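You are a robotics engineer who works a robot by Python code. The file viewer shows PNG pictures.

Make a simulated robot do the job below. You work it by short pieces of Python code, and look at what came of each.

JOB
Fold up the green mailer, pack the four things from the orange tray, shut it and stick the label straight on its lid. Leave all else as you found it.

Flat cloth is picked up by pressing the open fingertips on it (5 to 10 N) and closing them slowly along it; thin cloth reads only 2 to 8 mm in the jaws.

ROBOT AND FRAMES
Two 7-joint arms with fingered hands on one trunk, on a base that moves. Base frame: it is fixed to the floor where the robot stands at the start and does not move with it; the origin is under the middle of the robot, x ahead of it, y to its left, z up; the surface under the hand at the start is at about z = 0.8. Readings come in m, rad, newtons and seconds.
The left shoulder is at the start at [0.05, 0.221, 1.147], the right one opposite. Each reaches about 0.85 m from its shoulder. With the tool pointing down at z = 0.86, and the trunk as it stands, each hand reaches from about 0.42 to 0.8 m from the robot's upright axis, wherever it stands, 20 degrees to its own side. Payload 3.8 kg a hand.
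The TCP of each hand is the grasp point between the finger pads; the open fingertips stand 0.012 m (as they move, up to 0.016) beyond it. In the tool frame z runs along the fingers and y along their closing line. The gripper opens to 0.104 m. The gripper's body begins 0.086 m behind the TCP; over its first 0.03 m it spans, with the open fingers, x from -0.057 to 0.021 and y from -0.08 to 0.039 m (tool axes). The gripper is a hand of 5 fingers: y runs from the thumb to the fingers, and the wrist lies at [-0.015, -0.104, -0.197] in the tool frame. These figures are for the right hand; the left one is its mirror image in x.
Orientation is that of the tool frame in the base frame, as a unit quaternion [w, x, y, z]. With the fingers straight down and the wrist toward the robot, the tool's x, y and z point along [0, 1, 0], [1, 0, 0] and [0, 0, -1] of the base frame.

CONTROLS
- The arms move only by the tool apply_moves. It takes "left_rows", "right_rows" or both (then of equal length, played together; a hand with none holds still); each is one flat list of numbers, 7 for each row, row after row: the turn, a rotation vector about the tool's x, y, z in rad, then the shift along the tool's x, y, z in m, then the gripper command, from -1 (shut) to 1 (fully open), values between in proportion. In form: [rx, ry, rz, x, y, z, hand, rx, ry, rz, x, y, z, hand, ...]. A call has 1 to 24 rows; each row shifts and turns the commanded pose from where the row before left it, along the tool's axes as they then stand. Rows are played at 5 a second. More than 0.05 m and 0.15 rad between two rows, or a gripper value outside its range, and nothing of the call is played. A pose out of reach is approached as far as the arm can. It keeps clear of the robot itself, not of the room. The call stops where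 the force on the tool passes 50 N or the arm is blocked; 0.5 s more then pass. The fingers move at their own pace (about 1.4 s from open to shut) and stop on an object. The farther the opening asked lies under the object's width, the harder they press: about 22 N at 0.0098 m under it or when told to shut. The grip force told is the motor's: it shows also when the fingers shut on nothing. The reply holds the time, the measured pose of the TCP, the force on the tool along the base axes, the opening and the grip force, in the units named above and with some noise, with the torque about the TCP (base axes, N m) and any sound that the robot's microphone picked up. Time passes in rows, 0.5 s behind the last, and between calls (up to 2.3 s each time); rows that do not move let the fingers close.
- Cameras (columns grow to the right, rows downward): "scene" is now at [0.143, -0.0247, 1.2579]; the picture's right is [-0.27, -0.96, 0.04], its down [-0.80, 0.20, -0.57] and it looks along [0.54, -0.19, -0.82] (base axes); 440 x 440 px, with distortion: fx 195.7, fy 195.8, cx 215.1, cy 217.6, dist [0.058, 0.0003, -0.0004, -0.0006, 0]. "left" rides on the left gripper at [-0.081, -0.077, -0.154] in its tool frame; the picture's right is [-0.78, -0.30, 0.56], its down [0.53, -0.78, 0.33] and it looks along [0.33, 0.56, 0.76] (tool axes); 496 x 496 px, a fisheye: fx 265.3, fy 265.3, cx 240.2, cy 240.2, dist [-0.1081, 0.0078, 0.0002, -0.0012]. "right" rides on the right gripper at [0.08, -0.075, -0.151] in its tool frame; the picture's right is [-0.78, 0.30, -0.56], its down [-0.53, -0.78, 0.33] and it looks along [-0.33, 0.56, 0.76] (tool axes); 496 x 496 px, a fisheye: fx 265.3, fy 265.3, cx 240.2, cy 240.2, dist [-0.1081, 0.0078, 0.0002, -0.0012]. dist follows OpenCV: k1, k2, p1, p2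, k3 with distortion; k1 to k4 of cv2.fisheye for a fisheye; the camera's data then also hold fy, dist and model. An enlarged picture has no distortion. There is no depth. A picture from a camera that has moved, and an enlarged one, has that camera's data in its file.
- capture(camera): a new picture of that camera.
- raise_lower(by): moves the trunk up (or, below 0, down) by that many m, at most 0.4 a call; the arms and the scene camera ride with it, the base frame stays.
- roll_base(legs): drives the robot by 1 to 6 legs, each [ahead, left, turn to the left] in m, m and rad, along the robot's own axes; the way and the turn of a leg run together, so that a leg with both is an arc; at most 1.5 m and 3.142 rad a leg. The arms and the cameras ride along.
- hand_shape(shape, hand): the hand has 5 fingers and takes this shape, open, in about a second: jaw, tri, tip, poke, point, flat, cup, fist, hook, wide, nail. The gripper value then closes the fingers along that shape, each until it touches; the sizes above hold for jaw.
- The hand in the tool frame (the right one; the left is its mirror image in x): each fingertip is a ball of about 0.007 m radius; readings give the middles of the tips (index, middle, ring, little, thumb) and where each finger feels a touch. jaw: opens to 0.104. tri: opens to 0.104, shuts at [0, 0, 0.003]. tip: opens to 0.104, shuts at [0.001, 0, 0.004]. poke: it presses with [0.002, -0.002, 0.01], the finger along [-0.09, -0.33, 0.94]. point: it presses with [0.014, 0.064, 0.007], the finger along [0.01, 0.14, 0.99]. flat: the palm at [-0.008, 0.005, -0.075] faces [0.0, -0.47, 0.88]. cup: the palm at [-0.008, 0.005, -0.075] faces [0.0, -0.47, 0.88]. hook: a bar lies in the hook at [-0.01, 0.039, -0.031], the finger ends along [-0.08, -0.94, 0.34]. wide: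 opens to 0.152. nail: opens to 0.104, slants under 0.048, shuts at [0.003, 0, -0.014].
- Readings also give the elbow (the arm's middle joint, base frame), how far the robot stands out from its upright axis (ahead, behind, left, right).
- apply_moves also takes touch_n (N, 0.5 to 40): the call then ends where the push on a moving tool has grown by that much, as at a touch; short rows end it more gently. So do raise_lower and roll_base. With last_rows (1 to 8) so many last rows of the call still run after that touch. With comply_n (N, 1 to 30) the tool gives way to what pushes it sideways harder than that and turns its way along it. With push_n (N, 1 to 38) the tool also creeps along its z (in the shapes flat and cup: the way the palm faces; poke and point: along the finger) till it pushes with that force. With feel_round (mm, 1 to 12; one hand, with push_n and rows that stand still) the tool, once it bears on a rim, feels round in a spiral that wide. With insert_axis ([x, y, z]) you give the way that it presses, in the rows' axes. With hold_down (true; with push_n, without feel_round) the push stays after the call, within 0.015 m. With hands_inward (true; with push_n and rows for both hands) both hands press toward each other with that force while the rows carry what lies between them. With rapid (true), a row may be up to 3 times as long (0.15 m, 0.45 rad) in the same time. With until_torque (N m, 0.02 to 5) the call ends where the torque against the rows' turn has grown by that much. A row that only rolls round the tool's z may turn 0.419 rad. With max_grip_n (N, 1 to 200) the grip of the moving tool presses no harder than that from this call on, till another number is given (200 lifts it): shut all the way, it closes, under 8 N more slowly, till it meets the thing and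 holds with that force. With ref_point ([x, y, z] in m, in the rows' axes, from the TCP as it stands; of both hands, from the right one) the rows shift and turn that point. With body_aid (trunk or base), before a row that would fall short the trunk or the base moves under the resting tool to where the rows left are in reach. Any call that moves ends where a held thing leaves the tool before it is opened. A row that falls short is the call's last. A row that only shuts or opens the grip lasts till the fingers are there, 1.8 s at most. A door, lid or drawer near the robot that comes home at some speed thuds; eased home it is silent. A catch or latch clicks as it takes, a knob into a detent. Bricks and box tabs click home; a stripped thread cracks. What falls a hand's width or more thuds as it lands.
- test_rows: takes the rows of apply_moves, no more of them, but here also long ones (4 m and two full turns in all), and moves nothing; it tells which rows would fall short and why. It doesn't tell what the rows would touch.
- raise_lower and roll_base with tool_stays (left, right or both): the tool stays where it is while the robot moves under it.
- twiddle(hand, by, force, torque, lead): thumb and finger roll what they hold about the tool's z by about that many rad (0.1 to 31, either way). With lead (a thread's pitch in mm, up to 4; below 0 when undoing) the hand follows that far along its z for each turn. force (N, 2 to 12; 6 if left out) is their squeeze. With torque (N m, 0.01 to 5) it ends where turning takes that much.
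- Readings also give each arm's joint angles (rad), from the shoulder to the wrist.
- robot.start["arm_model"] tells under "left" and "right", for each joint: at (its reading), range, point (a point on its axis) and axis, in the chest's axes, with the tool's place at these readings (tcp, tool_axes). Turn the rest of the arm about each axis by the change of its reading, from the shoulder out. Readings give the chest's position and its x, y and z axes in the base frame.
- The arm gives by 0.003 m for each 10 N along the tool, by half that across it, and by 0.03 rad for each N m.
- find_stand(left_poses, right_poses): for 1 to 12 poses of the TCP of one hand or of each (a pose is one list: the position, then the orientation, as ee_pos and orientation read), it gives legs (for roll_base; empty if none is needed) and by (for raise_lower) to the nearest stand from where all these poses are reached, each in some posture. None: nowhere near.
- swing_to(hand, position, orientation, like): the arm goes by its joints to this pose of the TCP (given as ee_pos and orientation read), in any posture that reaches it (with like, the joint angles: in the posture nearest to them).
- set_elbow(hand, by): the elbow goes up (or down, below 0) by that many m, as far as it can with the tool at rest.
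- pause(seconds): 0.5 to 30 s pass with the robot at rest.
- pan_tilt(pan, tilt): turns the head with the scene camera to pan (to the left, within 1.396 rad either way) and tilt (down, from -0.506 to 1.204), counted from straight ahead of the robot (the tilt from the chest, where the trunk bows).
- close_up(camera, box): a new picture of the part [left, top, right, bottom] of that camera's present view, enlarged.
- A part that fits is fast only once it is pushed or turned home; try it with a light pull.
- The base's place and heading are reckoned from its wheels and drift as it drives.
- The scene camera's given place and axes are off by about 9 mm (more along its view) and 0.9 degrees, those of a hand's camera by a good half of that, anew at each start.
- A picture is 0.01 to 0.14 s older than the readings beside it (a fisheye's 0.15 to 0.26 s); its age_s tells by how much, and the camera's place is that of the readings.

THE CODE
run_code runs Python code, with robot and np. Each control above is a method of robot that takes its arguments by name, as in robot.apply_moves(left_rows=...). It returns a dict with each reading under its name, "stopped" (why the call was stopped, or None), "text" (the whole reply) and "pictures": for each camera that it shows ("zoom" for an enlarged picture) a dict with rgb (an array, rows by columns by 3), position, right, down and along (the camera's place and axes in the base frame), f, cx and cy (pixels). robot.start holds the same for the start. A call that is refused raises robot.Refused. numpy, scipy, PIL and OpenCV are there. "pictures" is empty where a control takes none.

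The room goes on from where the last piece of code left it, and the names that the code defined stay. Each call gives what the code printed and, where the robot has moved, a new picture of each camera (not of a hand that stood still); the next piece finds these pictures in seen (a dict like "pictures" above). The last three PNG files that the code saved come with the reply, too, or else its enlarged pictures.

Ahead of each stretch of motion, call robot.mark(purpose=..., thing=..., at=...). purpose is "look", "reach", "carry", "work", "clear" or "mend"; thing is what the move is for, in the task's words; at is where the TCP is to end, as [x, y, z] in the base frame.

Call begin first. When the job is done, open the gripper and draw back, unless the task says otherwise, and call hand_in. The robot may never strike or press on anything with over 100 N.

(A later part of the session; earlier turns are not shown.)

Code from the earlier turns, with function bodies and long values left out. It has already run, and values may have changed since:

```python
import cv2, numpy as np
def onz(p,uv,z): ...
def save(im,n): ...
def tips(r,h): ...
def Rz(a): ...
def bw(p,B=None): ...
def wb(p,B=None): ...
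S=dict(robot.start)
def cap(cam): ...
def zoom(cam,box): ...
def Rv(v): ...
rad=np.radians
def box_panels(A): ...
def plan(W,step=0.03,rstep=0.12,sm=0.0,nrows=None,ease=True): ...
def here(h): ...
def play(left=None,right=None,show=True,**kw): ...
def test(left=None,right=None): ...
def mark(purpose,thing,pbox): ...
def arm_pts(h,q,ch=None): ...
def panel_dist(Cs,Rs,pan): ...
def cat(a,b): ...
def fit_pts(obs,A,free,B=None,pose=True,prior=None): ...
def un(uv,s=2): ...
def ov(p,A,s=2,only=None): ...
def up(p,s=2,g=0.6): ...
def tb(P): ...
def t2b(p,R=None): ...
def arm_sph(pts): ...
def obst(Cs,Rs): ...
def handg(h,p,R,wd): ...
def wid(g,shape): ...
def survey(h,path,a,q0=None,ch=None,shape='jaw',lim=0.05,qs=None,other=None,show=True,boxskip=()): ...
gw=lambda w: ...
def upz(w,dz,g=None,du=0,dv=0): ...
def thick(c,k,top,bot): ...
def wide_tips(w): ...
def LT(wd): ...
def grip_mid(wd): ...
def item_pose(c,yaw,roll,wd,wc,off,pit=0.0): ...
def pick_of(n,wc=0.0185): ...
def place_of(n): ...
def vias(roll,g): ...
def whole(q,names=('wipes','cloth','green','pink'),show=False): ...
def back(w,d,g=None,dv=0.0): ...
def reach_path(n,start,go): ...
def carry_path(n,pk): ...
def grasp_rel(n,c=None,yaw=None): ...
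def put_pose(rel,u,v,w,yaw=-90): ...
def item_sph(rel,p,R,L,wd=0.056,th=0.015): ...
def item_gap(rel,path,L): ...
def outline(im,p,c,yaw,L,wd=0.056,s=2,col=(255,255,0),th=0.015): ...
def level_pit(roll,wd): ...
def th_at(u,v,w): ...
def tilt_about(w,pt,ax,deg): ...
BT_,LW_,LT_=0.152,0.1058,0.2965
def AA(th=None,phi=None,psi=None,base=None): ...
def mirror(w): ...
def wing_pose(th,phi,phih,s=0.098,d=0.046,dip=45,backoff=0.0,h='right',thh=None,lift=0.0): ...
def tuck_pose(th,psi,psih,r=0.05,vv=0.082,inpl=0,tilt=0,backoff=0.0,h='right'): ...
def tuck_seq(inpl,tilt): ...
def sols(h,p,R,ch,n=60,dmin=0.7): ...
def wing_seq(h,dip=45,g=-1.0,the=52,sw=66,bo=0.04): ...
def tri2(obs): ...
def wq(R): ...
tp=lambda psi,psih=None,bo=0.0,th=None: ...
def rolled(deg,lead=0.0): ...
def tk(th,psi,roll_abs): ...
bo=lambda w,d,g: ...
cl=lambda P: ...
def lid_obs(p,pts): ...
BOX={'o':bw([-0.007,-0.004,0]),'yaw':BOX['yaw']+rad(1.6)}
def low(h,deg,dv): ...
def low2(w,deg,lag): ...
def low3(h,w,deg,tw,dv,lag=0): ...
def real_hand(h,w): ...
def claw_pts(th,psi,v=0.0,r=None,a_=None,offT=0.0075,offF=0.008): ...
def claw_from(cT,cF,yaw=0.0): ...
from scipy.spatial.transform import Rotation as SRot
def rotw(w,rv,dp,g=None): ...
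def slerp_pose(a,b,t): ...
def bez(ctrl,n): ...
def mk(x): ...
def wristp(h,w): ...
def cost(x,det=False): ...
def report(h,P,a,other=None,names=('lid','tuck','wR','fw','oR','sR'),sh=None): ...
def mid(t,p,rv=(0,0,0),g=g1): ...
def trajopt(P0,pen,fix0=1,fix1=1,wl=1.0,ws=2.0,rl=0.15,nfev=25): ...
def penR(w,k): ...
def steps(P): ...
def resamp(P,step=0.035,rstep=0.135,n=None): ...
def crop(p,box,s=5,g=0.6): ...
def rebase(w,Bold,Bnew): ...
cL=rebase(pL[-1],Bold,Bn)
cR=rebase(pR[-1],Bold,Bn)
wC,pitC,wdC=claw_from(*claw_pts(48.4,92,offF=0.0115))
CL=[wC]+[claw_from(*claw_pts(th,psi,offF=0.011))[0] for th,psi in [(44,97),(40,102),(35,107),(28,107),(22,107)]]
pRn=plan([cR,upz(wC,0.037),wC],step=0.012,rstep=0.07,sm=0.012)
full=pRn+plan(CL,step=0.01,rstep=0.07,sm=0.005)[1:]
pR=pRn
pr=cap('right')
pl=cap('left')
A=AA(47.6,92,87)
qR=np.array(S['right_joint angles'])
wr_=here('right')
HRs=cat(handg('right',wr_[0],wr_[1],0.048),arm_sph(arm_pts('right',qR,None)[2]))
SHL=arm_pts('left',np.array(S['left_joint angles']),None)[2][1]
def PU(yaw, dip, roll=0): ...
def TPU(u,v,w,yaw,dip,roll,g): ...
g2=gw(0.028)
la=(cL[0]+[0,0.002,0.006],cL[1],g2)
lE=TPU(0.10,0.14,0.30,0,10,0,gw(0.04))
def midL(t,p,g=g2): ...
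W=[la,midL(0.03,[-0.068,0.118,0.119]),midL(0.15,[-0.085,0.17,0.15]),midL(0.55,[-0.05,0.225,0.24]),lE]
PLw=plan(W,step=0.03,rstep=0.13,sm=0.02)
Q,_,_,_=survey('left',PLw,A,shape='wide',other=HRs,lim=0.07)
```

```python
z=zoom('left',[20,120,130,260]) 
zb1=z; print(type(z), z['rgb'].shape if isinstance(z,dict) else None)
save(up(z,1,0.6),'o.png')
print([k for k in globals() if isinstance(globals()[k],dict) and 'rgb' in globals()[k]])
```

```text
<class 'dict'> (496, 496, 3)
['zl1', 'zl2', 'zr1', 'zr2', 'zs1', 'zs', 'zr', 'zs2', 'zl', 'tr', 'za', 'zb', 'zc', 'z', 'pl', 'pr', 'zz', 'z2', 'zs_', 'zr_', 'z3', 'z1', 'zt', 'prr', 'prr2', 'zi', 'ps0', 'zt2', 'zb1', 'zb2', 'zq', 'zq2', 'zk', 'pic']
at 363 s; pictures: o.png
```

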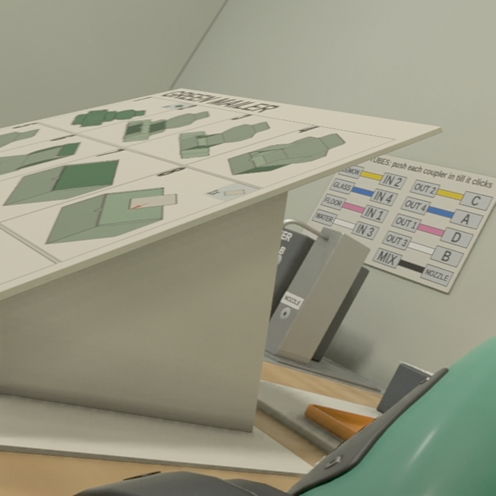

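```python
zmach1=zb1
pn0=box_panels(A)
Qc,_,_,_=survey('right',CL,A,shape='wide',show=False)
HRall=[cat(handg('right',w[0],w[1],wid(w[2],'wide')),arm_sph(arm_pts('right',q,None)[2])) for w,q in zip(CL,Qc)]
def sphd(H,O): return (np.linalg.norm(H[0][:,None]-O[0][None],axis=-1)-H[1][:,None]-O[1][None]).min()
lE=TPU(0.125,0.135,0.15,-3,8,0,gw(0.04))
W=[la,midL(0.03,[-0.066,0.118,0.119]),midL(0.15,[-0.07,0.17,0.14]),midL(0.55,[-0.01,0.225,0.15]),lE]
PLw=plan(W,step=0.03,rstep=0.13,sm=0.02)
def penL(w,k):
    H=handg('left',w[0],w[1],wid(w[2],'wide'))
    out=[max(0,0.025-panel_dist(H[0],H[1],pn0[n])[0].min()) for n in ('lid','tuck','wL','fw','oL','sL')]
    D=obst(H[0],H[1])
    out+=[max(0,0.045-sphd((H[0][::2],H[1][::2]),(HRs[0][::2],HRs[1][::2]))),max(0,0.305-np.linalg.norm(wristp('left',w)-SHL)),max(0,0.04-D['card'].min()),max(0,0.03-D['bench'].min())]
    return 8*np.array(out)
PLo,c=trajopt(PLw,penL,fix0=3,fix1=1); print(c)
report('left',PLo,A,names=('lid','tuck','wL','fw','oL','sL'),sh=SHL)
Q,_,_,_=survey('left',PLo,A,shape='wide',other=HRs,lim=0.07)
print(Q[::3].round(2))
HLe=cat(handg('left',lE[0],lE[1],0.04),arm_sph(arm_pts('left',Q[-1],None)[2]))
print([round(sphd(HLe,O),3) for O in HRall])
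```

```text
0.006254423802045658
0 [-0.016  0.105  0.118] wL index 2 wr [-0.222  0.075  0.039] ds 0.398
1 [-0.03   0.109  0.118] wL thumb 4 wr [-0.237  0.077  0.04 ] ds 0.388
2 [-0.059  0.116  0.119] wL thumb 9 wr [-0.266  0.08   0.043] ds 0.370
3 [-0.077  0.125  0.12 ] wL thumb 24 wr [-0.284  0.082  0.05 ] ds 0.355
4 [-0.083  0.133  0.122] sL thumb 30 wr [-0.29   0.082  0.058] ds 0.346
5 [-0.082  0.141  0.123] wL thumb 32 wr [-0.289  0.081  0.068] ds 0.338
6 [-0.076  0.15   0.125] tuck thumb 30 wr [-0.283  0.08   0.079] ds 0.332
7 [-0.068  0.157  0.126] tuck thumb 28 wr [-0.275  0.079  0.092] ds 0.326
8 [-0.059  0.165  0.127] tuck thumb 30 wr [-0.264  0.08   0.106] ds 0.321
9 [-0.049  0.172  0.129] tuck thumb 32 wr [-0.253  0.082  0.12 ] ds 0.317
10 [-0.038  0.179  0.13 ] wL thumb 37 wr [-0.241  0.085  0.135] ds 0.313
11 [-0.028  0.186  0.131] wL thumb 42 wr [-0.229  0.091  0.15 ] ds 0.310
12 [-0.017  0.192  0.132] oL palm 47 wr [-0.216  0.097  0.166] ds 0.307
13 [-0.007  0.199  0.133] oL palm 46 wr [-0.204  0.106  0.181] ds 0.306
14 [0.003 0.205 0.134] tuck palm 48 wr [-0.192  0.117  0.197] ds 0.305
15 [0.013 0.211 0.136] tuck palm 46 wr [-0.181  0.13   0.212] ds 0.305
16 [0.022 0.216 0.138] tuck palm 48 wr [-0.17   0.145  0.227] ds 0.306
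17 [0.03  0.222 0.141] tuck palm 52 wr [-0.16   0.161  0.242] ds 0.309
18 [0.038 0.227 0.143] tuck palm 60 wr [-0.148  0.177  0.256] ds 0.314
19 [0.046 0.231 0.147] wL palm 66 wr [-0.137  0.195  0.269] ds 0.322
20 [0.054 0.236 0.15 ] wL palm 70 wr [-0.126  0.213  0.28 ] ds 0.332
  n 20 ikerr 0.2 margins [0.9  0.17 1.11 0.2  1.38 0.25 0.  ] qend [ 0.31 -0.23  0.07  2.22 -0.1  -1.59  2.9 ] elbow [-0.303  0.066  0.072]
    wL:index 2@0 bench:forearm 13@0 bench:wrist 14@0 fw:thumb 14@0 lid:index 15@0 iL:thumb 22@0 sL:thumb 22@0 tuck:thumb 23@0 oL:palm 23@0 other:forearm 23@17 efL:palm 26@0 other:wrist 30@17 card:cam 48@20 ebL:thumb 50@0 base:palm 63@0
[[ 0.6   0.7  -1.42  1.95 -1.4  -1.6   2.77]
 [ 0.5   0.8  -1.46  2.12 -1.44 -1.72  2.84]
 [ 0.2   0.76 -1.12  2.21 -1.38 -1.6   3.  ]
 [-0.24  0.29 -0.56  2.27 -1.36 -1.11  3.  ]
 [-0.15  0.14 -0.45  2.31 -0.99 -1.13  2.95]
 [-0.03 -0.   -0.29  2.32 -0.61 -1.23  2.89]
 [ 0.15 -0.14 -0.09  2.28 -0.26 -1.43  2.87]]
[np.float64(0.056), np.float64(0.051), np.float64(0.042), np.float64(0.032), np.float64(0.025), np.float64(0.024)]
at 363 s; pictures: none, as the robot has not moved
```

```python
lE=(np.array([-0.025,0.24,0.16]),Rv([0,rad(12),0])@cL[1],gw(0.04))
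W=[la,midL(0.1,[-0.068,0.118,0.12]),midL(0.4,[-0.075,0.16,0.135]),lE]
PLw=[cL]+plan(W,step=0.03,rstep=0.13,sm=0.025)
report('left',PLw,A,names=('lid','tuck','wL','fw','oL','sL'),sh=SHL)
Q,_,_,_=survey('left',PLw,A,shape='wide',other=HRs,lim=0.07)
print(Q[::3].round(2))
HLe=cat(handg('left',lE[0],lE[1],0.04),arm_sph(arm_pts('left',Q[-1],None)[2]))
print([round(float(sphd(HLe,O)),3) for O in HRall])
print(test(left=PLw)['text'][:60])
```

```text
0 [-0.016  0.103  0.112] wL index -7 wr [-0.222  0.073  0.033] ds 0.403
1 [-0.016  0.105  0.118] wL index 2 wr [-0.222  0.075  0.039] ds 0.398
2 [-0.029  0.109  0.118] wL thumb 4 wr [-0.236  0.078  0.041] ds 0.388
3 [-0.056  0.115  0.119] wL thumb 8 wr [-0.264  0.085  0.044] ds 0.369
4 [-0.071  0.134  0.126] wL thumb 22 wr [-0.281  0.104  0.057] ds 0.345
5 [-0.073  0.16   0.135] oL thumb 39 wr [-0.285  0.13   0.074] ds 0.323
6 [-0.06   0.184  0.142] wL thumb 52 wr [-0.275  0.153  0.089] ds 0.313
7 [-0.046  0.206  0.149] wL thumb 67 wr [-0.263  0.176  0.104] ds 0.307
8 [-0.032  0.229  0.156] wL thumb 85 wr [-0.25   0.199  0.118] ds 0.304
9 [-0.025  0.24   0.16 ] wL thumb 95 wr [-0.244  0.21   0.126] ds 0.304
  n 9 ikerr 0.1 margins [1.68 1.09 1.1  0.19 1.41 0.35 0.15] qend [ 0.64  1.27 -1.31  2.32 -1.04 -1.41  2.86] elbow [-0.326  0.401  0.252]
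    wL:index -7@0 bench:wrist 9@0 bench:forearm 9@0 fw:thumb 13@0 sL:ring 14@0 oL:ring 14@0 lid:index 15@1 iL:ring 16@0 tuck:thumb 23@1 efL:thumb 23@0 ebL:ring 34@0 base:palm 58@0 card:palm 66@9
[[ 0.6   0.69 -1.43  1.93 -1.41 -1.6   2.78]
 [ 0.55  0.79 -1.46  2.07 -1.45 -1.65  2.75]
 [ 0.56  1.08 -1.41  2.28 -1.28 -1.58  2.79]
 [ 0.64  1.27 -1.31  2.32 -1.04 -1.41  2.86]]
[0.073, 0.046, 0.027, 0.017, 0.026, 0.045]
TEST 9 rows: every row is in reach
left fingertips at the last pose, as now bent (base frame): [[0.579, -0.032, 0.969], [0.577, -0.025, 0.954], [0.577, -0.013, 0.941], [0.573, 0.003, 0.931], [0.567, -0.038, 0.958]]
every row is in reach
left fingertips at the last pose, as n
at 363 s; pictures: scene
```

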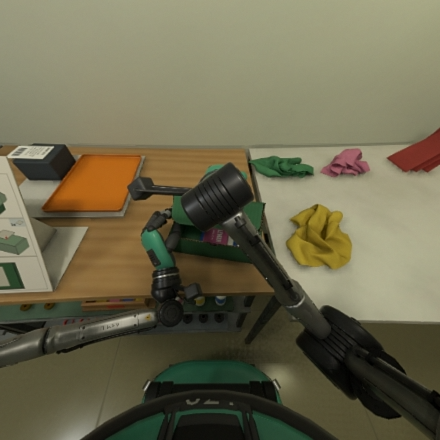

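```python
lE=(np.array([-0.03,0.255,0.135]),Rz(rad(-9))@Rv([0,rad(7),0])@cL[1],gw(0.04))
W=[la,midL(0.05,[-0.068,0.109,0.121]),midL(0.35,[-0.078,0.16,0.128]),lE]
PLw=[cL]+plan(W,step=0.03,rstep=0.13,sm=0.02)
report('left',PLw,A,names=('lid','tuck','wL','fw','oL','sL'),sh=SHL)
Q,best,e,mg=survey('left',PLw,A,shape='wide',other=HRs,lim=0.07)
HLe=cat(handg('left',lE[0],lE[1],0.04),arm_sph(arm_pts('left',Q[-1],None)[2]))
cl=[round(float(sphd(HLe,O)),3) for O in HRall]; print(cl)
t=test(left=PLw)['text']
ok=t.startswith('every') and min(cl)>0.035 and min(v[0] for k,v in best.items() if k.startswith('card'))>0.035
print(ok)
if ok:
    mark('clear','left wing of the mailer lid',lE[0])
    r=play(left=PLw); pL=PLw
    pic=cap('scene'); pr=cap('right'); pl=cap('left')
    save(np.hstack([up(pr,2,0.5),ov(pr,A,2)]),'o2.png')
```

```text
0 [-0.016  0.103  0.112] wL index -7 wr [-0.222  0.073  0.033] ds 0.403
1 [-0.016  0.105  0.118] wL index 2 wr [-0.222  0.075  0.039] ds 0.398
2 [-0.03   0.106  0.119] wL index 4 wr [-0.237  0.077  0.04 ] ds 0.388
3 [-0.06   0.109  0.121] wL index 12 wr [-0.267  0.08   0.043] ds 0.369
4 [-0.073  0.133  0.124] wL thumb 23 wr [-0.282  0.109  0.05 ] ds 0.349
5 [-0.076  0.162  0.128] oL thumb 35 wr [-0.287  0.144  0.058] ds 0.334
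6 [-0.063  0.189  0.13 ] oL thumb 49 wr [-0.277  0.177  0.065] ds 0.331
7 [-0.05   0.215  0.132] oL thumb 71 wr [-0.265  0.21   0.072] ds 0.333
8 [-0.037  0.242  0.134] oL thumb 96 wr [-0.253  0.243  0.079] ds 0.339
9 [-0.03   0.255  0.135] oL thumb 108 wr [-0.247  0.259  0.082] ds 0.343
  n 9 ikerr 7.4 margins [0.79 1.09 1.09 0.3  1.29 0.35 0.  ] qend [-0.36  0.79 -0.19  2.2  -1.57 -0.71  3.  ] elbow [-0.46   0.331  0.15 ]
    wL:index -7@0 bench:wrist 9@0 bench:forearm 9@0 fw:thumb 13@0 sL:ring 14@0 oL:ring 14@0 lid:index 15@1 tuck:index 16@3 iL:ring 16@0 efL:thumb 23@0 ebL:ring 34@0 card:palm 44@9 base:palm 58@0
[0.135, 0.109, 0.087, 0.069, 0.06, 0.063]
TEST 9 rows: left hand would fall short: row 8, 9 (row 8: joint 7 at its end (1 is at the shoulder); short by 0.019 m and 0.017 rad; another posture of the arm reaches the last pose; with body_aid the robot looks for a place from which the rows are in reach)
left fingertips at the last pose, as now bent (base frame): [[0.581, -0.017, 0.945], [0.581, -0.011, 0.93], [0.584, 0.0, 0.916], [0.583, 0.016, 0.905], [0.568, -0.022, 0.933]]
False
at 363 s; pictures: scene
```

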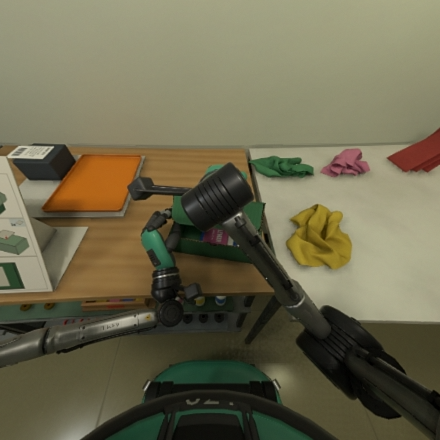

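```python
rs=[]
for v_ in (0.25,0.27):
  for u_ in (-0.04,-0.015):
    for yw,pt in ((0,12),(4,8),(-3,18)):
      for w_ in (0.13,0.16):
        lE=(np.array([u_,v_,w_]),Rz(rad(yw))@Rv([0,rad(pt),0])@cL[1],gw(0.04))
        W=[la,midL(0.05,[-0.068,0.109,0.121]),midL(0.35,[-0.078,0.16,0.128]),lE]
        P=[cL]+plan(W,step=0.03,rstep=0.13,sm=0.02)
        Q,best,e,mg=survey('left',P,A,shape='wide',show=False)
        HLe=cat(handg('left',lE[0],lE[1],0.04),arm_sph(arm_pts('left',Q[-1],None)[2]))
        cl=min(float(sphd(HLe,O)) for O in HRall); cd=min(v[0] for k,v in best.items() if k.startswith('card'))
        print(u_,v_,w_,yw,pt,'e %.1f'%(e*1e3),mg[[3,6]].round(2),'right %.3f card %.3f'%(cl,cd))
```

```text
-0.04 0.25 0.13 0 12 e 0.1 [0.25 0.06] right 0.027 card 0.054
-0.04 0.25 0.16 0 12 e 0.1 [0.16 0.1 ] right 0.027 card 0.055
-0.04 0.25 0.13 4 8 e 0.1 [0.3  0.08] right 0.015 card 0.059
-0.04 0.25 0.16 4 8 e 0.1 [0.21 0.13] right 0.016 card 0.057
-0.04 0.25 0.13 -3 18 e 0.1 [0.18 0.09] right 0.037 card 0.051
-0.04 0.25 0.16 -3 18 e 0.1 [0.1  0.13] right 0.037 card 0.051
-0.015 0.25 0.13 0 12 e 0.1 [0.28 0.07] right 0.031 card 0.060
-0.015 0.25 0.16 0 12 e 0.1 [0.22 0.12] right 0.028 card 0.057
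-0.015 0.25 0.13 4 8 e 0.1 [0.31 0.09] right 0.022 card 0.064
-0.015 0.25 0.16 4 8 e 0.1 [0.27 0.14] right 0.018 card 0.062
-0.015 0.25 0.13 -3 18 e 0.1 [0.22 0.11] right 0.038 card 0.056
-0.015 0.25 0.16 -3 18 e 0.1 [0.16 0.16] right 0.037 card 0.054
-0.04 0.27 0.13 0 12 e 0.1 [0.25 0.  ] right 0.047 card 0.034
-0.04 0.27 0.16 0 12 e 0.1 [0.17 0.04] right 0.047 card 0.035
-0.04 0.27 0.13 4 8 e 0.1 [0.3  0.02] right 0.035 card 0.039
-0.04 0.27 0.16 4 8 e 0.1 [0.22 0.06] right 0.036 card 0.038
-0.04 0.27 0.13 -3 18 e 0.1 [0.19 0.02] right 0.057 card 0.031
-0.04 0.27 0.16 -3 18 e 0.1 [0.11 0.06] right 0.057 card 0.032
-0.015 0.27 0.13 0 12 e 0.1 [0.28 0.02] right 0.050 card 0.042
-0.015 0.27 0.16 0 12 e 0.1 [0.23 0.06] right 0.047 card 0.038
-0.015 0.27 0.13 4 8 e 0.1 [0.31 0.03] right 0.040 card 0.046
-0.015 0.27 0.16 4 8 e 0.1 [0.27 0.08] right 0.037 card 0.042
-0.015 0.27 0.13 -3 18 e 0.1 [0.23 0.05] right 0.057 card 0.038
-0.015 0.27 0.16 -3 18 e 0.1 [0.17 0.09] right 0.057 card 0.034
at 363 s; pictures: none, as the robot has not moved
```

```python
lE=(np.array([-0.012,0.258,0.145]),Rz(rad(-3))@Rv([0,rad(18),0])@cL[1],gw(0.036))
W=[la,midL(0.05,[-0.068,0.109,0.121]),midL(0.35,[-0.078,0.16,0.128]),lE]
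PLw=[cL]+plan(W,step=0.03,rstep=0.13,sm=0.02)
Q,best,e,mg=survey('left',PLw,A,shape='wide',other=HRs,lim=0.07)
t=test(left=PLw)['text']
if t.startswith('every'):
    mark('clear','left wing of the mailer lid',lE[0])
    r=play(left=PLw); pL=PLw
    pic=cap('scene'); pr=cap('right'); pl=cap('left')
    save(np.hstack([up(pr,2,0.5),ov(pr,A,2)]),'o2.png')
```

```text
n 10 ikerr 0.1 margins [1.68 1.09 1.1  0.2  1.4  0.35 0.11] qend [ 0.68  1.35 -1.3   2.3  -0.93 -1.26  2.89] elbow [-0.334  0.41   0.274]
    wL:index -7@0 bench:wrist 9@0 bench:forearm 9@0 fw:thumb 13@0 sL:ring 14@0 oL:ring 14@0 lid:index 15@1 iL:ring 16@0 tuck:index 16@3 efL:thumb 23@0 ebL:ring 34@0 card:palm 48@10 base:palm 58@0
TEST 10 rows: every row is in reach
left fingertips at the last pose, as now bent (base frame): [[0.6, -0.022, 0.954], [0.596, -0.015, 0.939], [0.596, -0.002, 0.927], [0.592, 0.014, 0.918], [0.586, -0.028, 0.943]]
t 366.0 stopped: None
  left box [-0.013  0.259  0.145] F [ 0.315 -0.175  0.3  ] w 0.0347 gf 0.0 q [0.648, 1.363, -1.269, 2.306, -0.937, -1.25, 2.889]
  right box [-0.025  0.001  0.17 ] F [-0.84  -0.771  2.7  ] w 0.0469 gf 0.0 q [0.581, 0.021, -0.787, 2.236, -0.394, -1.92, 0.693]
  | right_touch: [-, -, -, -, [-0.0019, -0.0339, 0.0108]]
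  | left joints allow a turn about the tool's z of: [2.094, -2.443]
  err left [-1.119  0.872 -0.2  ] mm 0.4 deg
at 366 s; pictures: scene, left, o2.png
```

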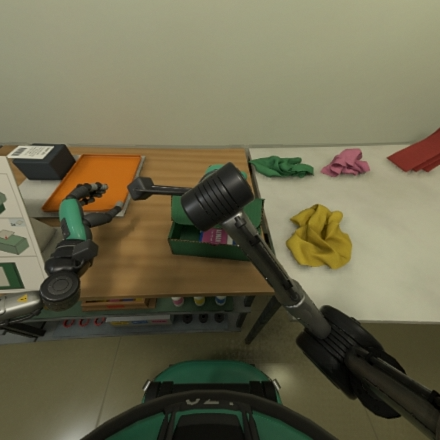

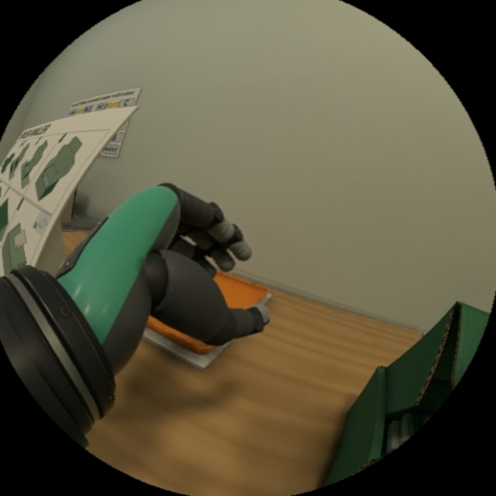

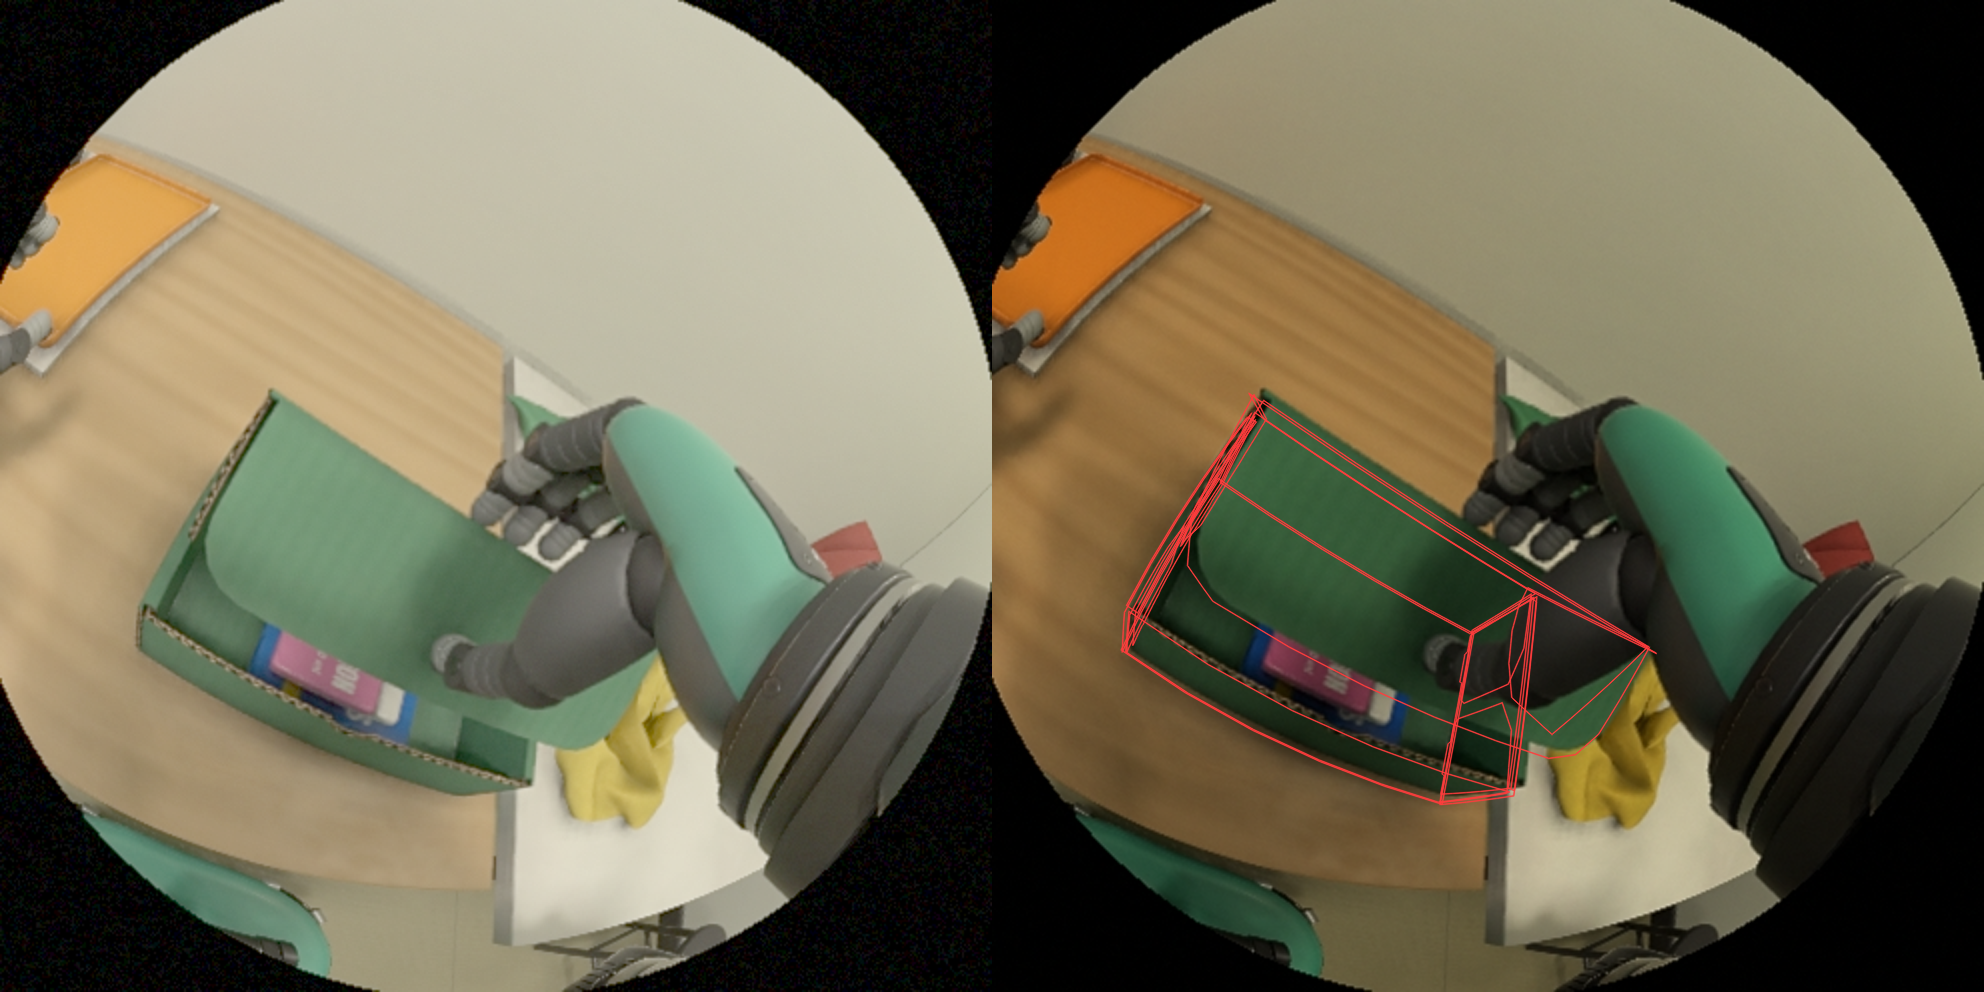

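```python
save(crop(pr,(55,180,345,410),6,0.5),'o2.png')
zl=zoom('left',[326,290,496,460]); save(up(zl,2,0.45),'o.png')
```

```text
at 366 s; pictures: o2.png, o.png
```

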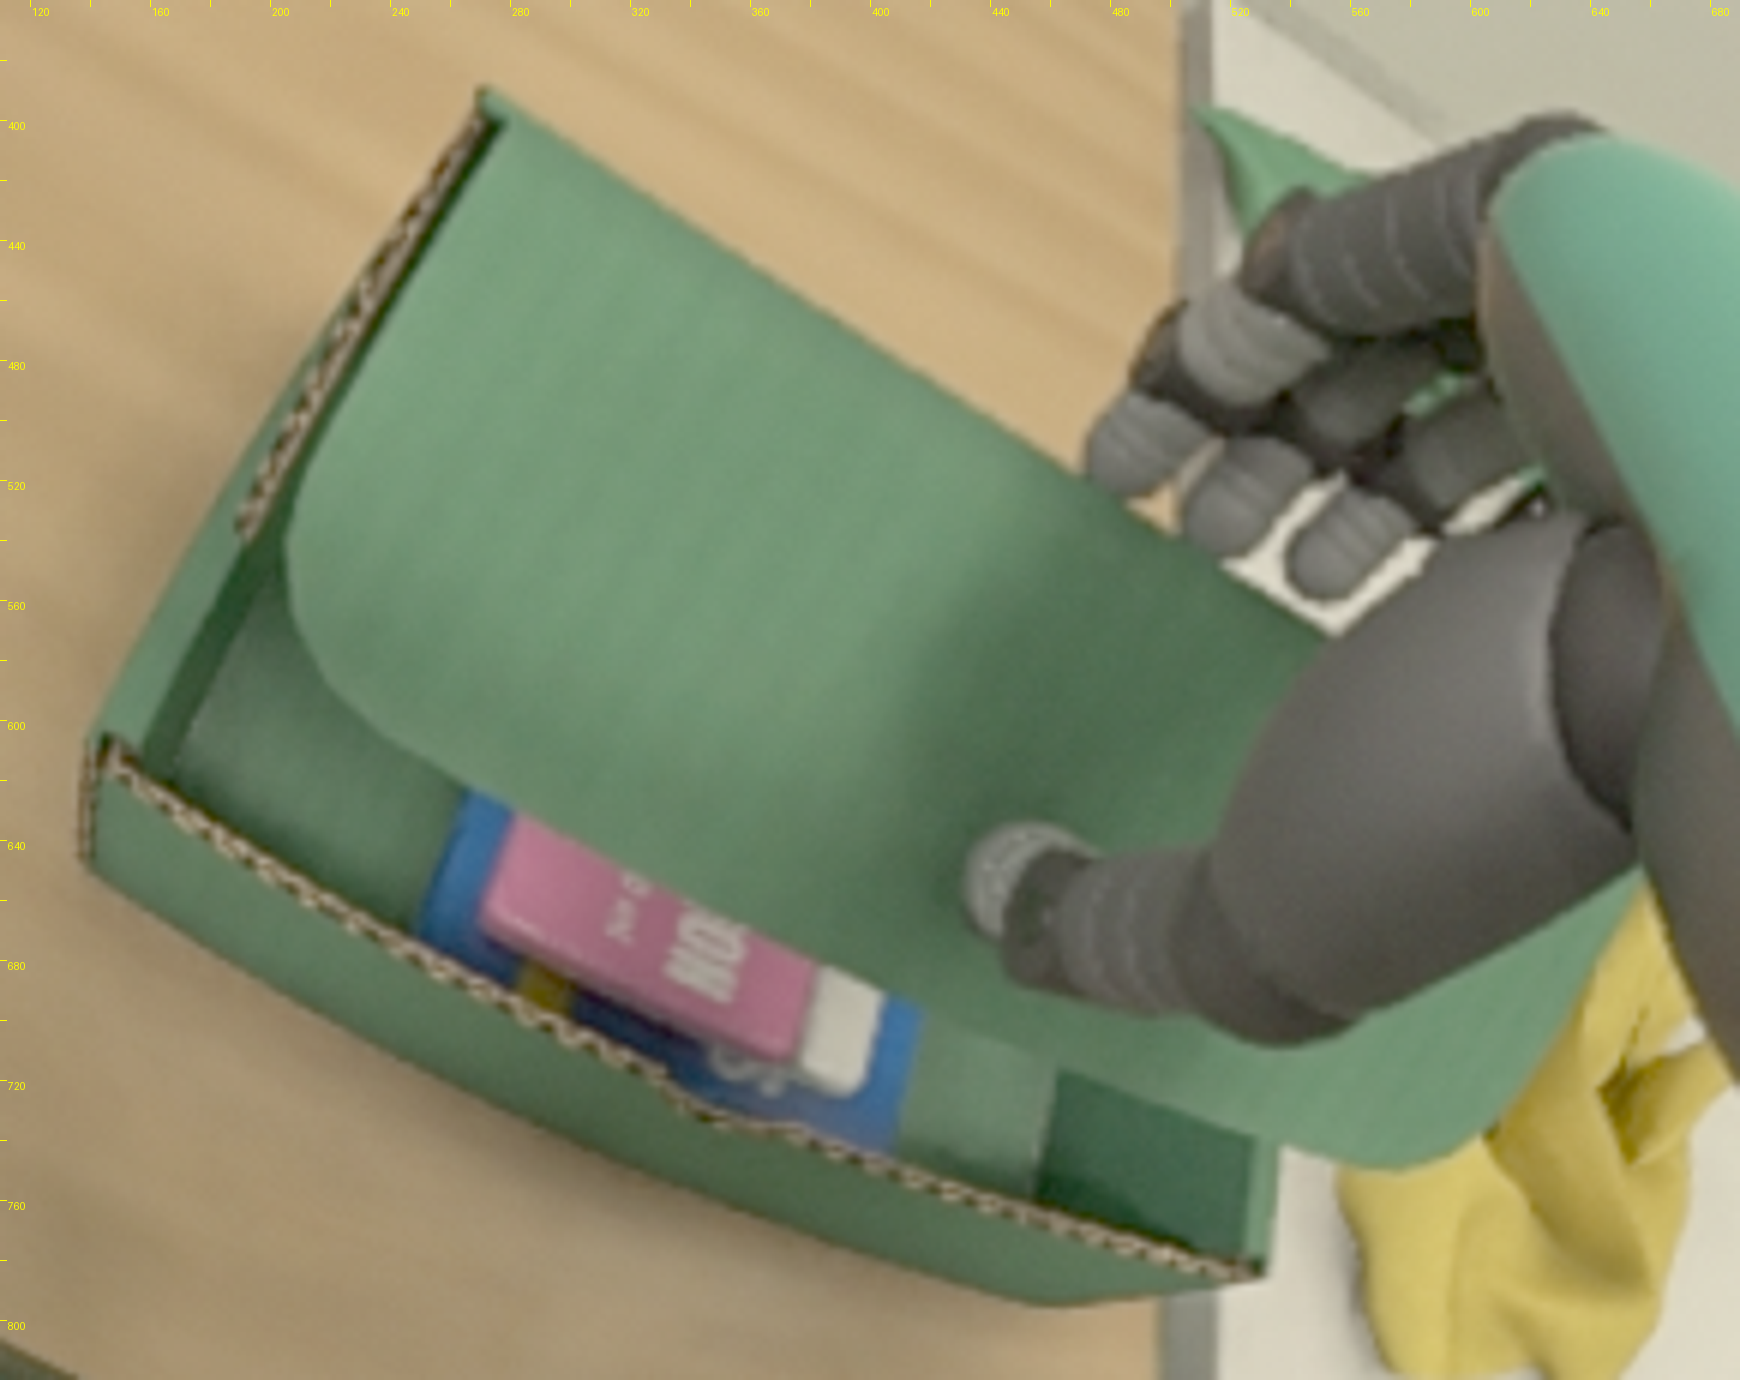

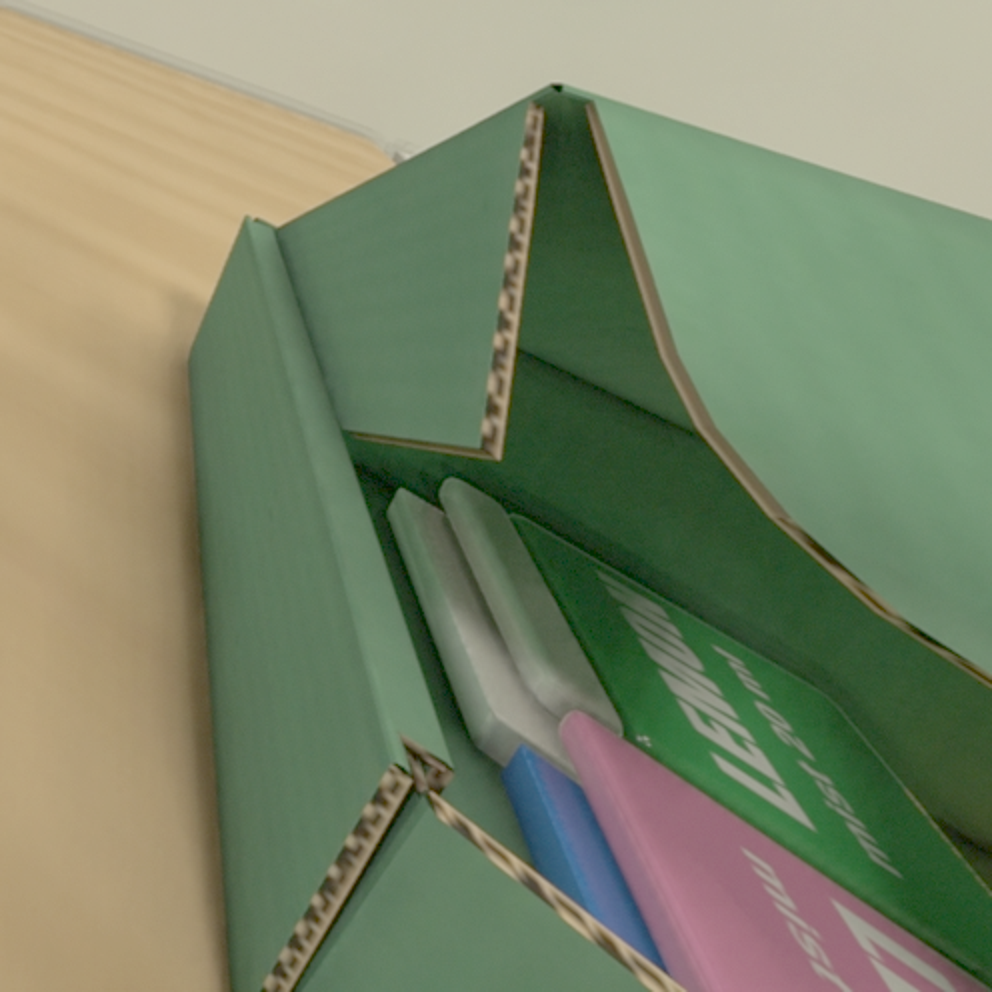

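```python
oR_=lid_obs(pr,{'LL':(270.7,389.3),'FL':(141.7,610.7),'BL':(139.3,649.3),'FR':(530.7,785),'BR':(460,795),'WL':(189.3,538.3)})
oL_=lid_obs(zl,{'LL':(557,88),'WL':(490,458),'FL':(412,788)})
A3,B3=fit_pts(oR_,A,['lid']); print(180-A3['bw']-A3['lid'])
A2,B2=fit_pts(oR_+oL_,A,['lid','wL']); print(180-A2['bw']-A2['lid'])
print(wb(tips(S,'right')).round(4))
```

```text
fit [ 4.8 -2.6  1. ] {'lid': 44.2} res mm [0.6 2.  2.7 4.7 5.8 5. ]
48.10027630768767
fit [ 5.  -2.5  0.8] {'lid': 44.6, 'wL': 87.9} res mm [1.3 2.1 1.9 5.  6.2 2.  0.7 0.8 1.7]
47.64219664627313
[[ 0.005  0.008  0.174]
 [ 0.006 -0.01   0.173]
 [ 0.005 -0.027  0.177]
 [ 0.004 -0.041  0.19 ]
 [-0.055  0.001  0.158]]
at 366 s; pictures: none, as the robot has not moved
```

```python
Bold={'o':BOX['o'].copy(),'yaw':BOX['yaw']}
cL=rebase(pL[-1],Bold,B2); cR=rebase(pR[-1],Bold,B2)
BOX['o']=B2['o']; BOX['yaw']=B2['yaw']; A=AA(47.7,89,88); pL=[cL]
pn=box_panels(A); T=wb(tips(S,'right'))
for n,i in (('lid',0),('lid',1),('tuck',4)): print(n,(np.linalg.inv(pn[n][1])@np.r_[T[i],1])[:3].round(4)-[LT_,0,0])
CL=[claw_from(*claw_pts(th,psi,offF=0.010,offT=0.008))[0] for th,psi in [(44,95),(39,102),(35,106),(31,107)]]
pRn=plan([cR]+CL,step=0.009,rstep=0.075,sm=0.006)
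print(len(pRn),[w[0].round(3).tolist() for w in pRn[::2]])
mark('work','mailer lid',CL[-1][0])
r=play(right=pRn); pR=pRn
pic=cap('scene'); pr=cap('right'); pl=cap('left')
A=AA(31,89,107)
zl=zoom('left',[326,290,496,460])
save(np.hstack([up(pr,2,0.5),ov(pr,A,2)]),'o2.png'); save(np.hstack([up(zl,2,0.45),ov(zl,A,2)]),'o.png')
```

```text
lid [-0.018  0.01  -0.01 ]
lid [-0.02  -0.007 -0.01 ]
tuck [ 0.047  0.005 -0.01 ]
9 [[-0.029, 0.003, 0.168], [-0.031, 0.0, 0.158], [-0.035, 0.0, 0.149], [-0.039, 0.0, 0.139], [-0.043, 0.0, 0.129]]
t 368.1 stopped: None
  left box [-0.015  0.262  0.145] F [-1.028  0.716 -1.5  ] w 0.0347 gf 0.0 q [0.648, 1.363, -1.269, 2.306, -0.937, -1.25, 2.89]
  right box [-0.044  0.     0.131] F [-0.045 -1.029  2.1  ] w 0.0408 gf 2.0 q [0.415, 0.344, -1.121, 2.286, -0.888, -1.539, 1.073]
  | right_touch: [[0.0062, 0.0222, 0.005], [-0.011, 0.022, 0.0049], [-0.0276, 0.021, 0.0023], -, [-0.0014, -0.0258, 0.0088]]
  | right joints allow a turn about the tool's z of: [1.047, -5.585]
  err right [-0.308  0.354  2.237] mm 0.3 deg
at 368 s; pictures: scene, right, o2.png, o.png
```

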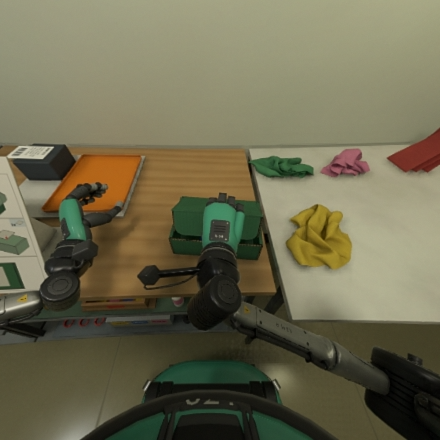

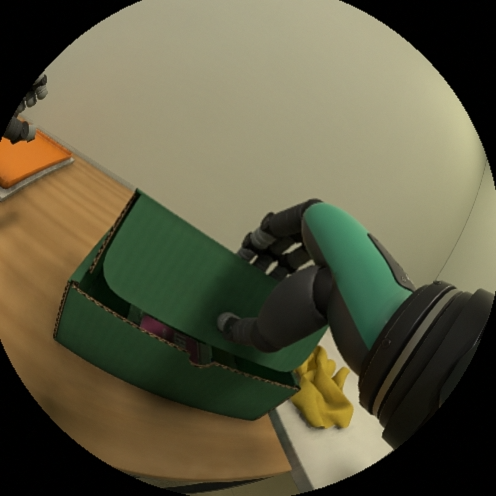

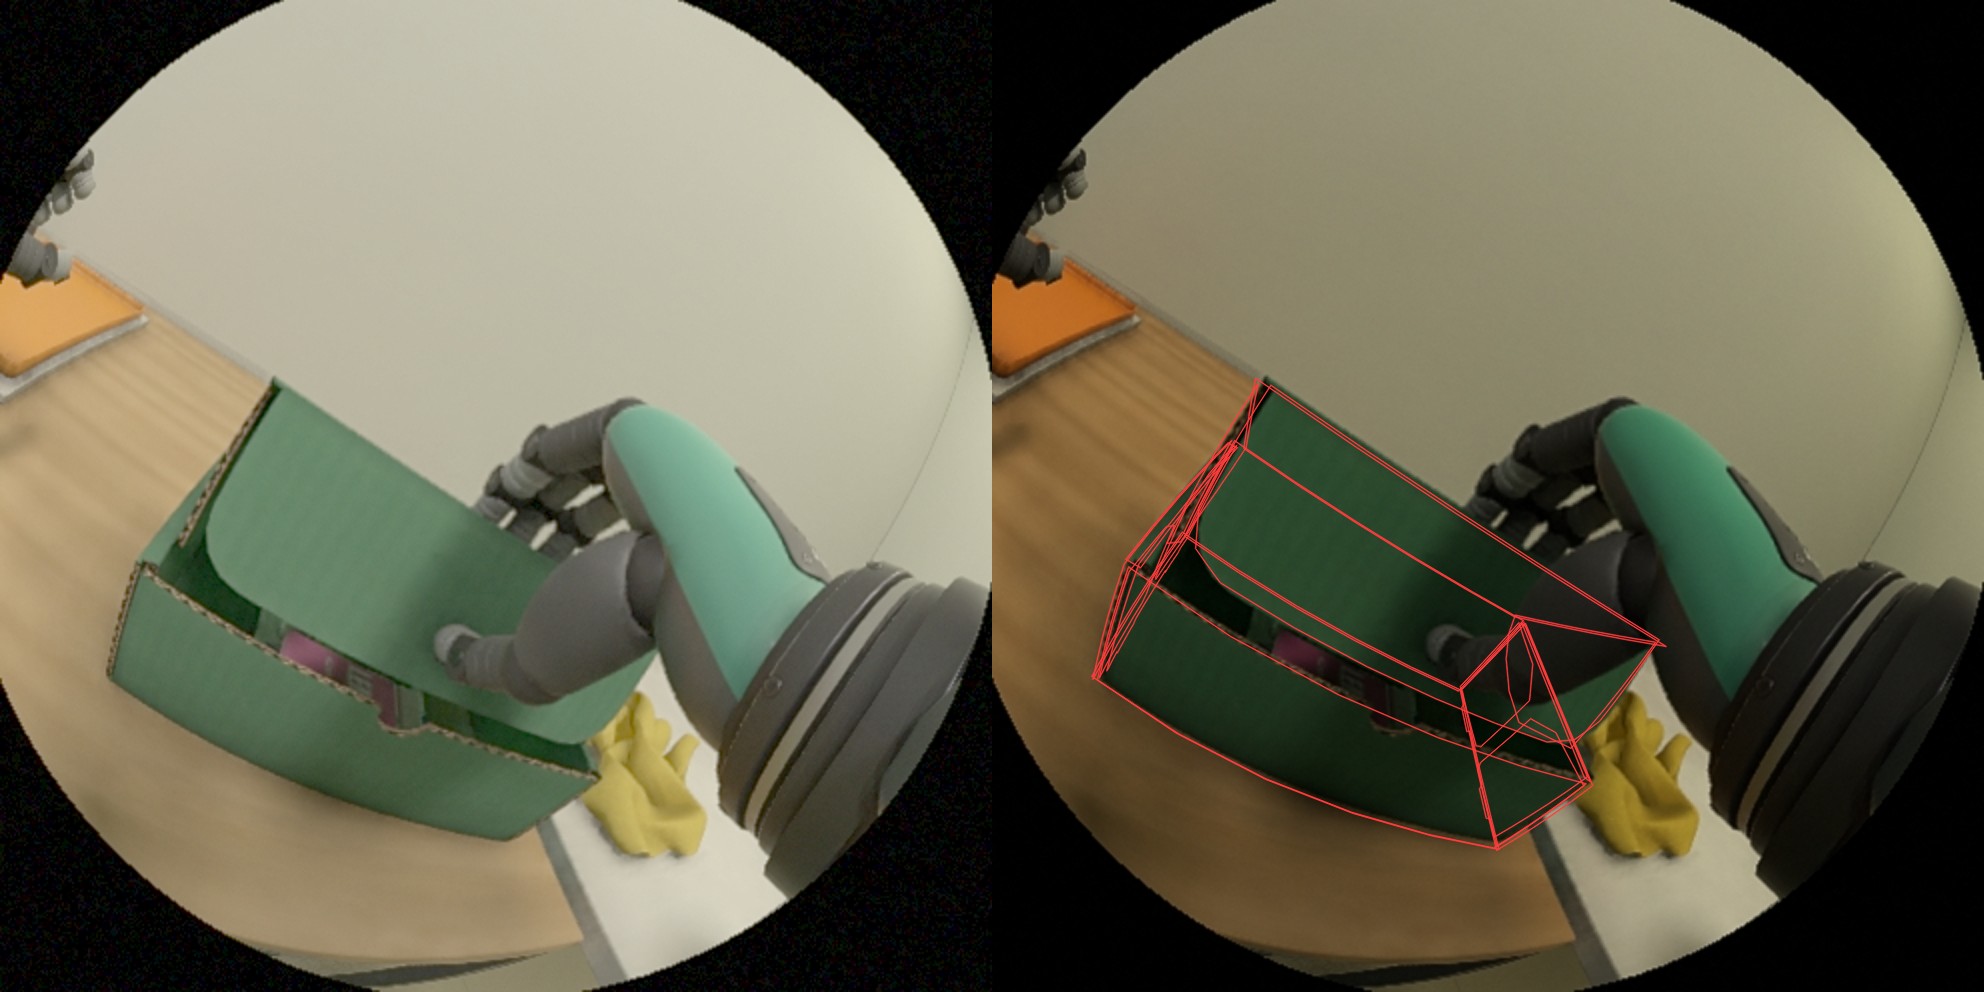

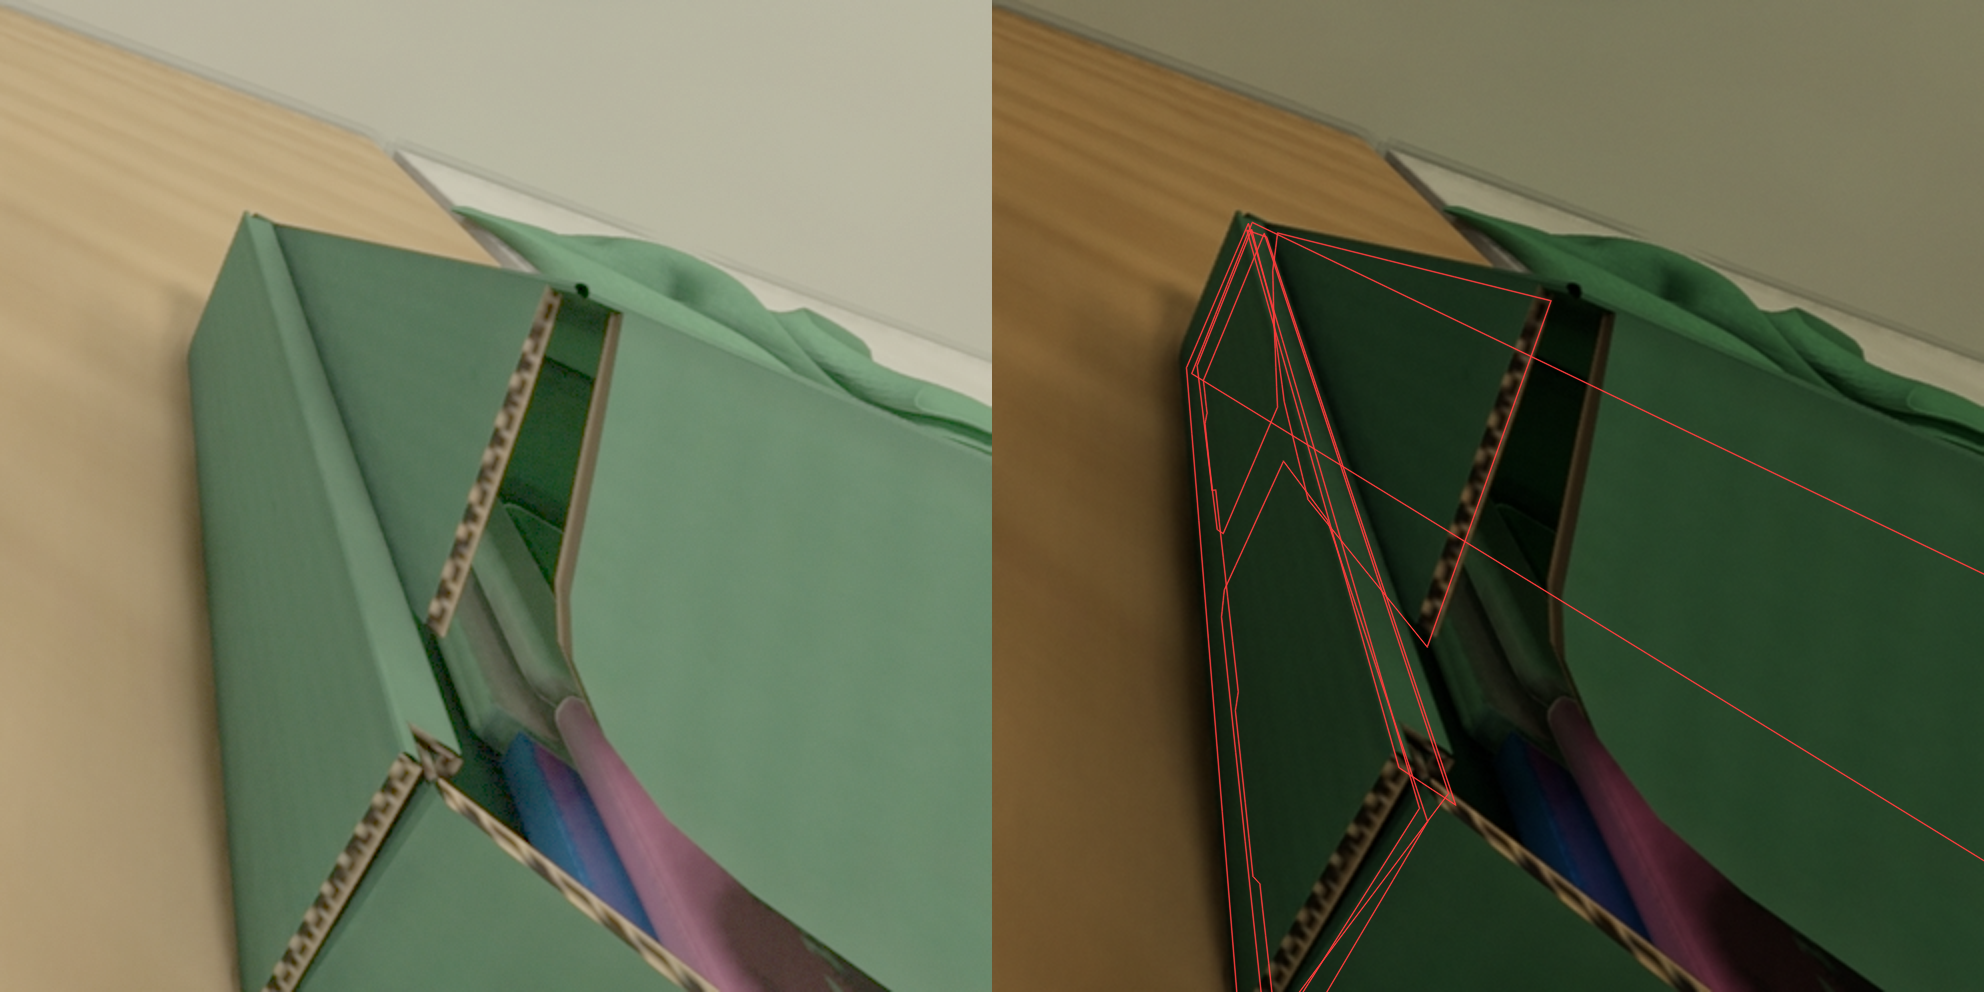

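```python
def ray_b(p,uv2):
    a=wb(onz(p,un(uv2),0.8)); c=wb(np.array(p['position'])); d=a-c
    return c,d/np.linalg.norm(d)
def line_uw(obs):
    M=[];b=[]
    for p,uv in obs:
        c,d=ray_b(p,uv); n=np.array([-d[2],d[0]]); n/=np.linalg.norm(n); M.append(n); b.append(n@c[[0,2]])
    x=np.linalg.lstsq(np.array(M),np.array(b),rcond=None)[0]; return x.round(4),((np.array(M)@x-b)*1000).round(1),np.degrees(np.arctan2(np.array(M)[:,0],np.array(M)[:,1])).round(0)
print('tuck',line_uw([(pr,(300,628)),(pr,(400,683)),(zl,(700,845)),(zl,(860,985))]))
print('wall',line_uw([(pr,(200,608)),(pr,(340,688)),(zl,(500,825)),(zl,(700,985))]))
save(crop(pr,(55,250,315,410),6,0.5),'o2.png')
for psi in (98,101,104,107):
    print(psi,[box_panels(AA(th,89,psi))['tuck'][0][3][[0,2]].round(4).tolist() for th in (31.5,28,26,24)])
```

```text
tuck (array([-0.059,  0.08 ]), array([-0.5,  0.6, -1.4,  1.3]), array([36., 37., 45., 46.]))
wall (array([-0.064,  0.066]), array([-0. ,  0. , -0.2,  0.2]), array([41., 41., 50., 50.]))
98 [[-0.0713, 0.0873], [-0.0717, 0.0781], [-0.0717, 0.0729], [-0.0715, 0.0676]]
101 [[-0.0679, 0.086], [-0.0683, 0.077], [-0.0682, 0.0719], [-0.068, 0.0668]]
104 [[-0.0645, 0.0848], [-0.0648, 0.0761], [-0.0647, 0.0711], [-0.0645, 0.0661]]
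107 [[-0.061, 0.0839], [-0.0612, 0.0754], [-0.0612, 0.0705], [-0.0609, 0.0656]]
at 368 s; pictures: o2.png
```

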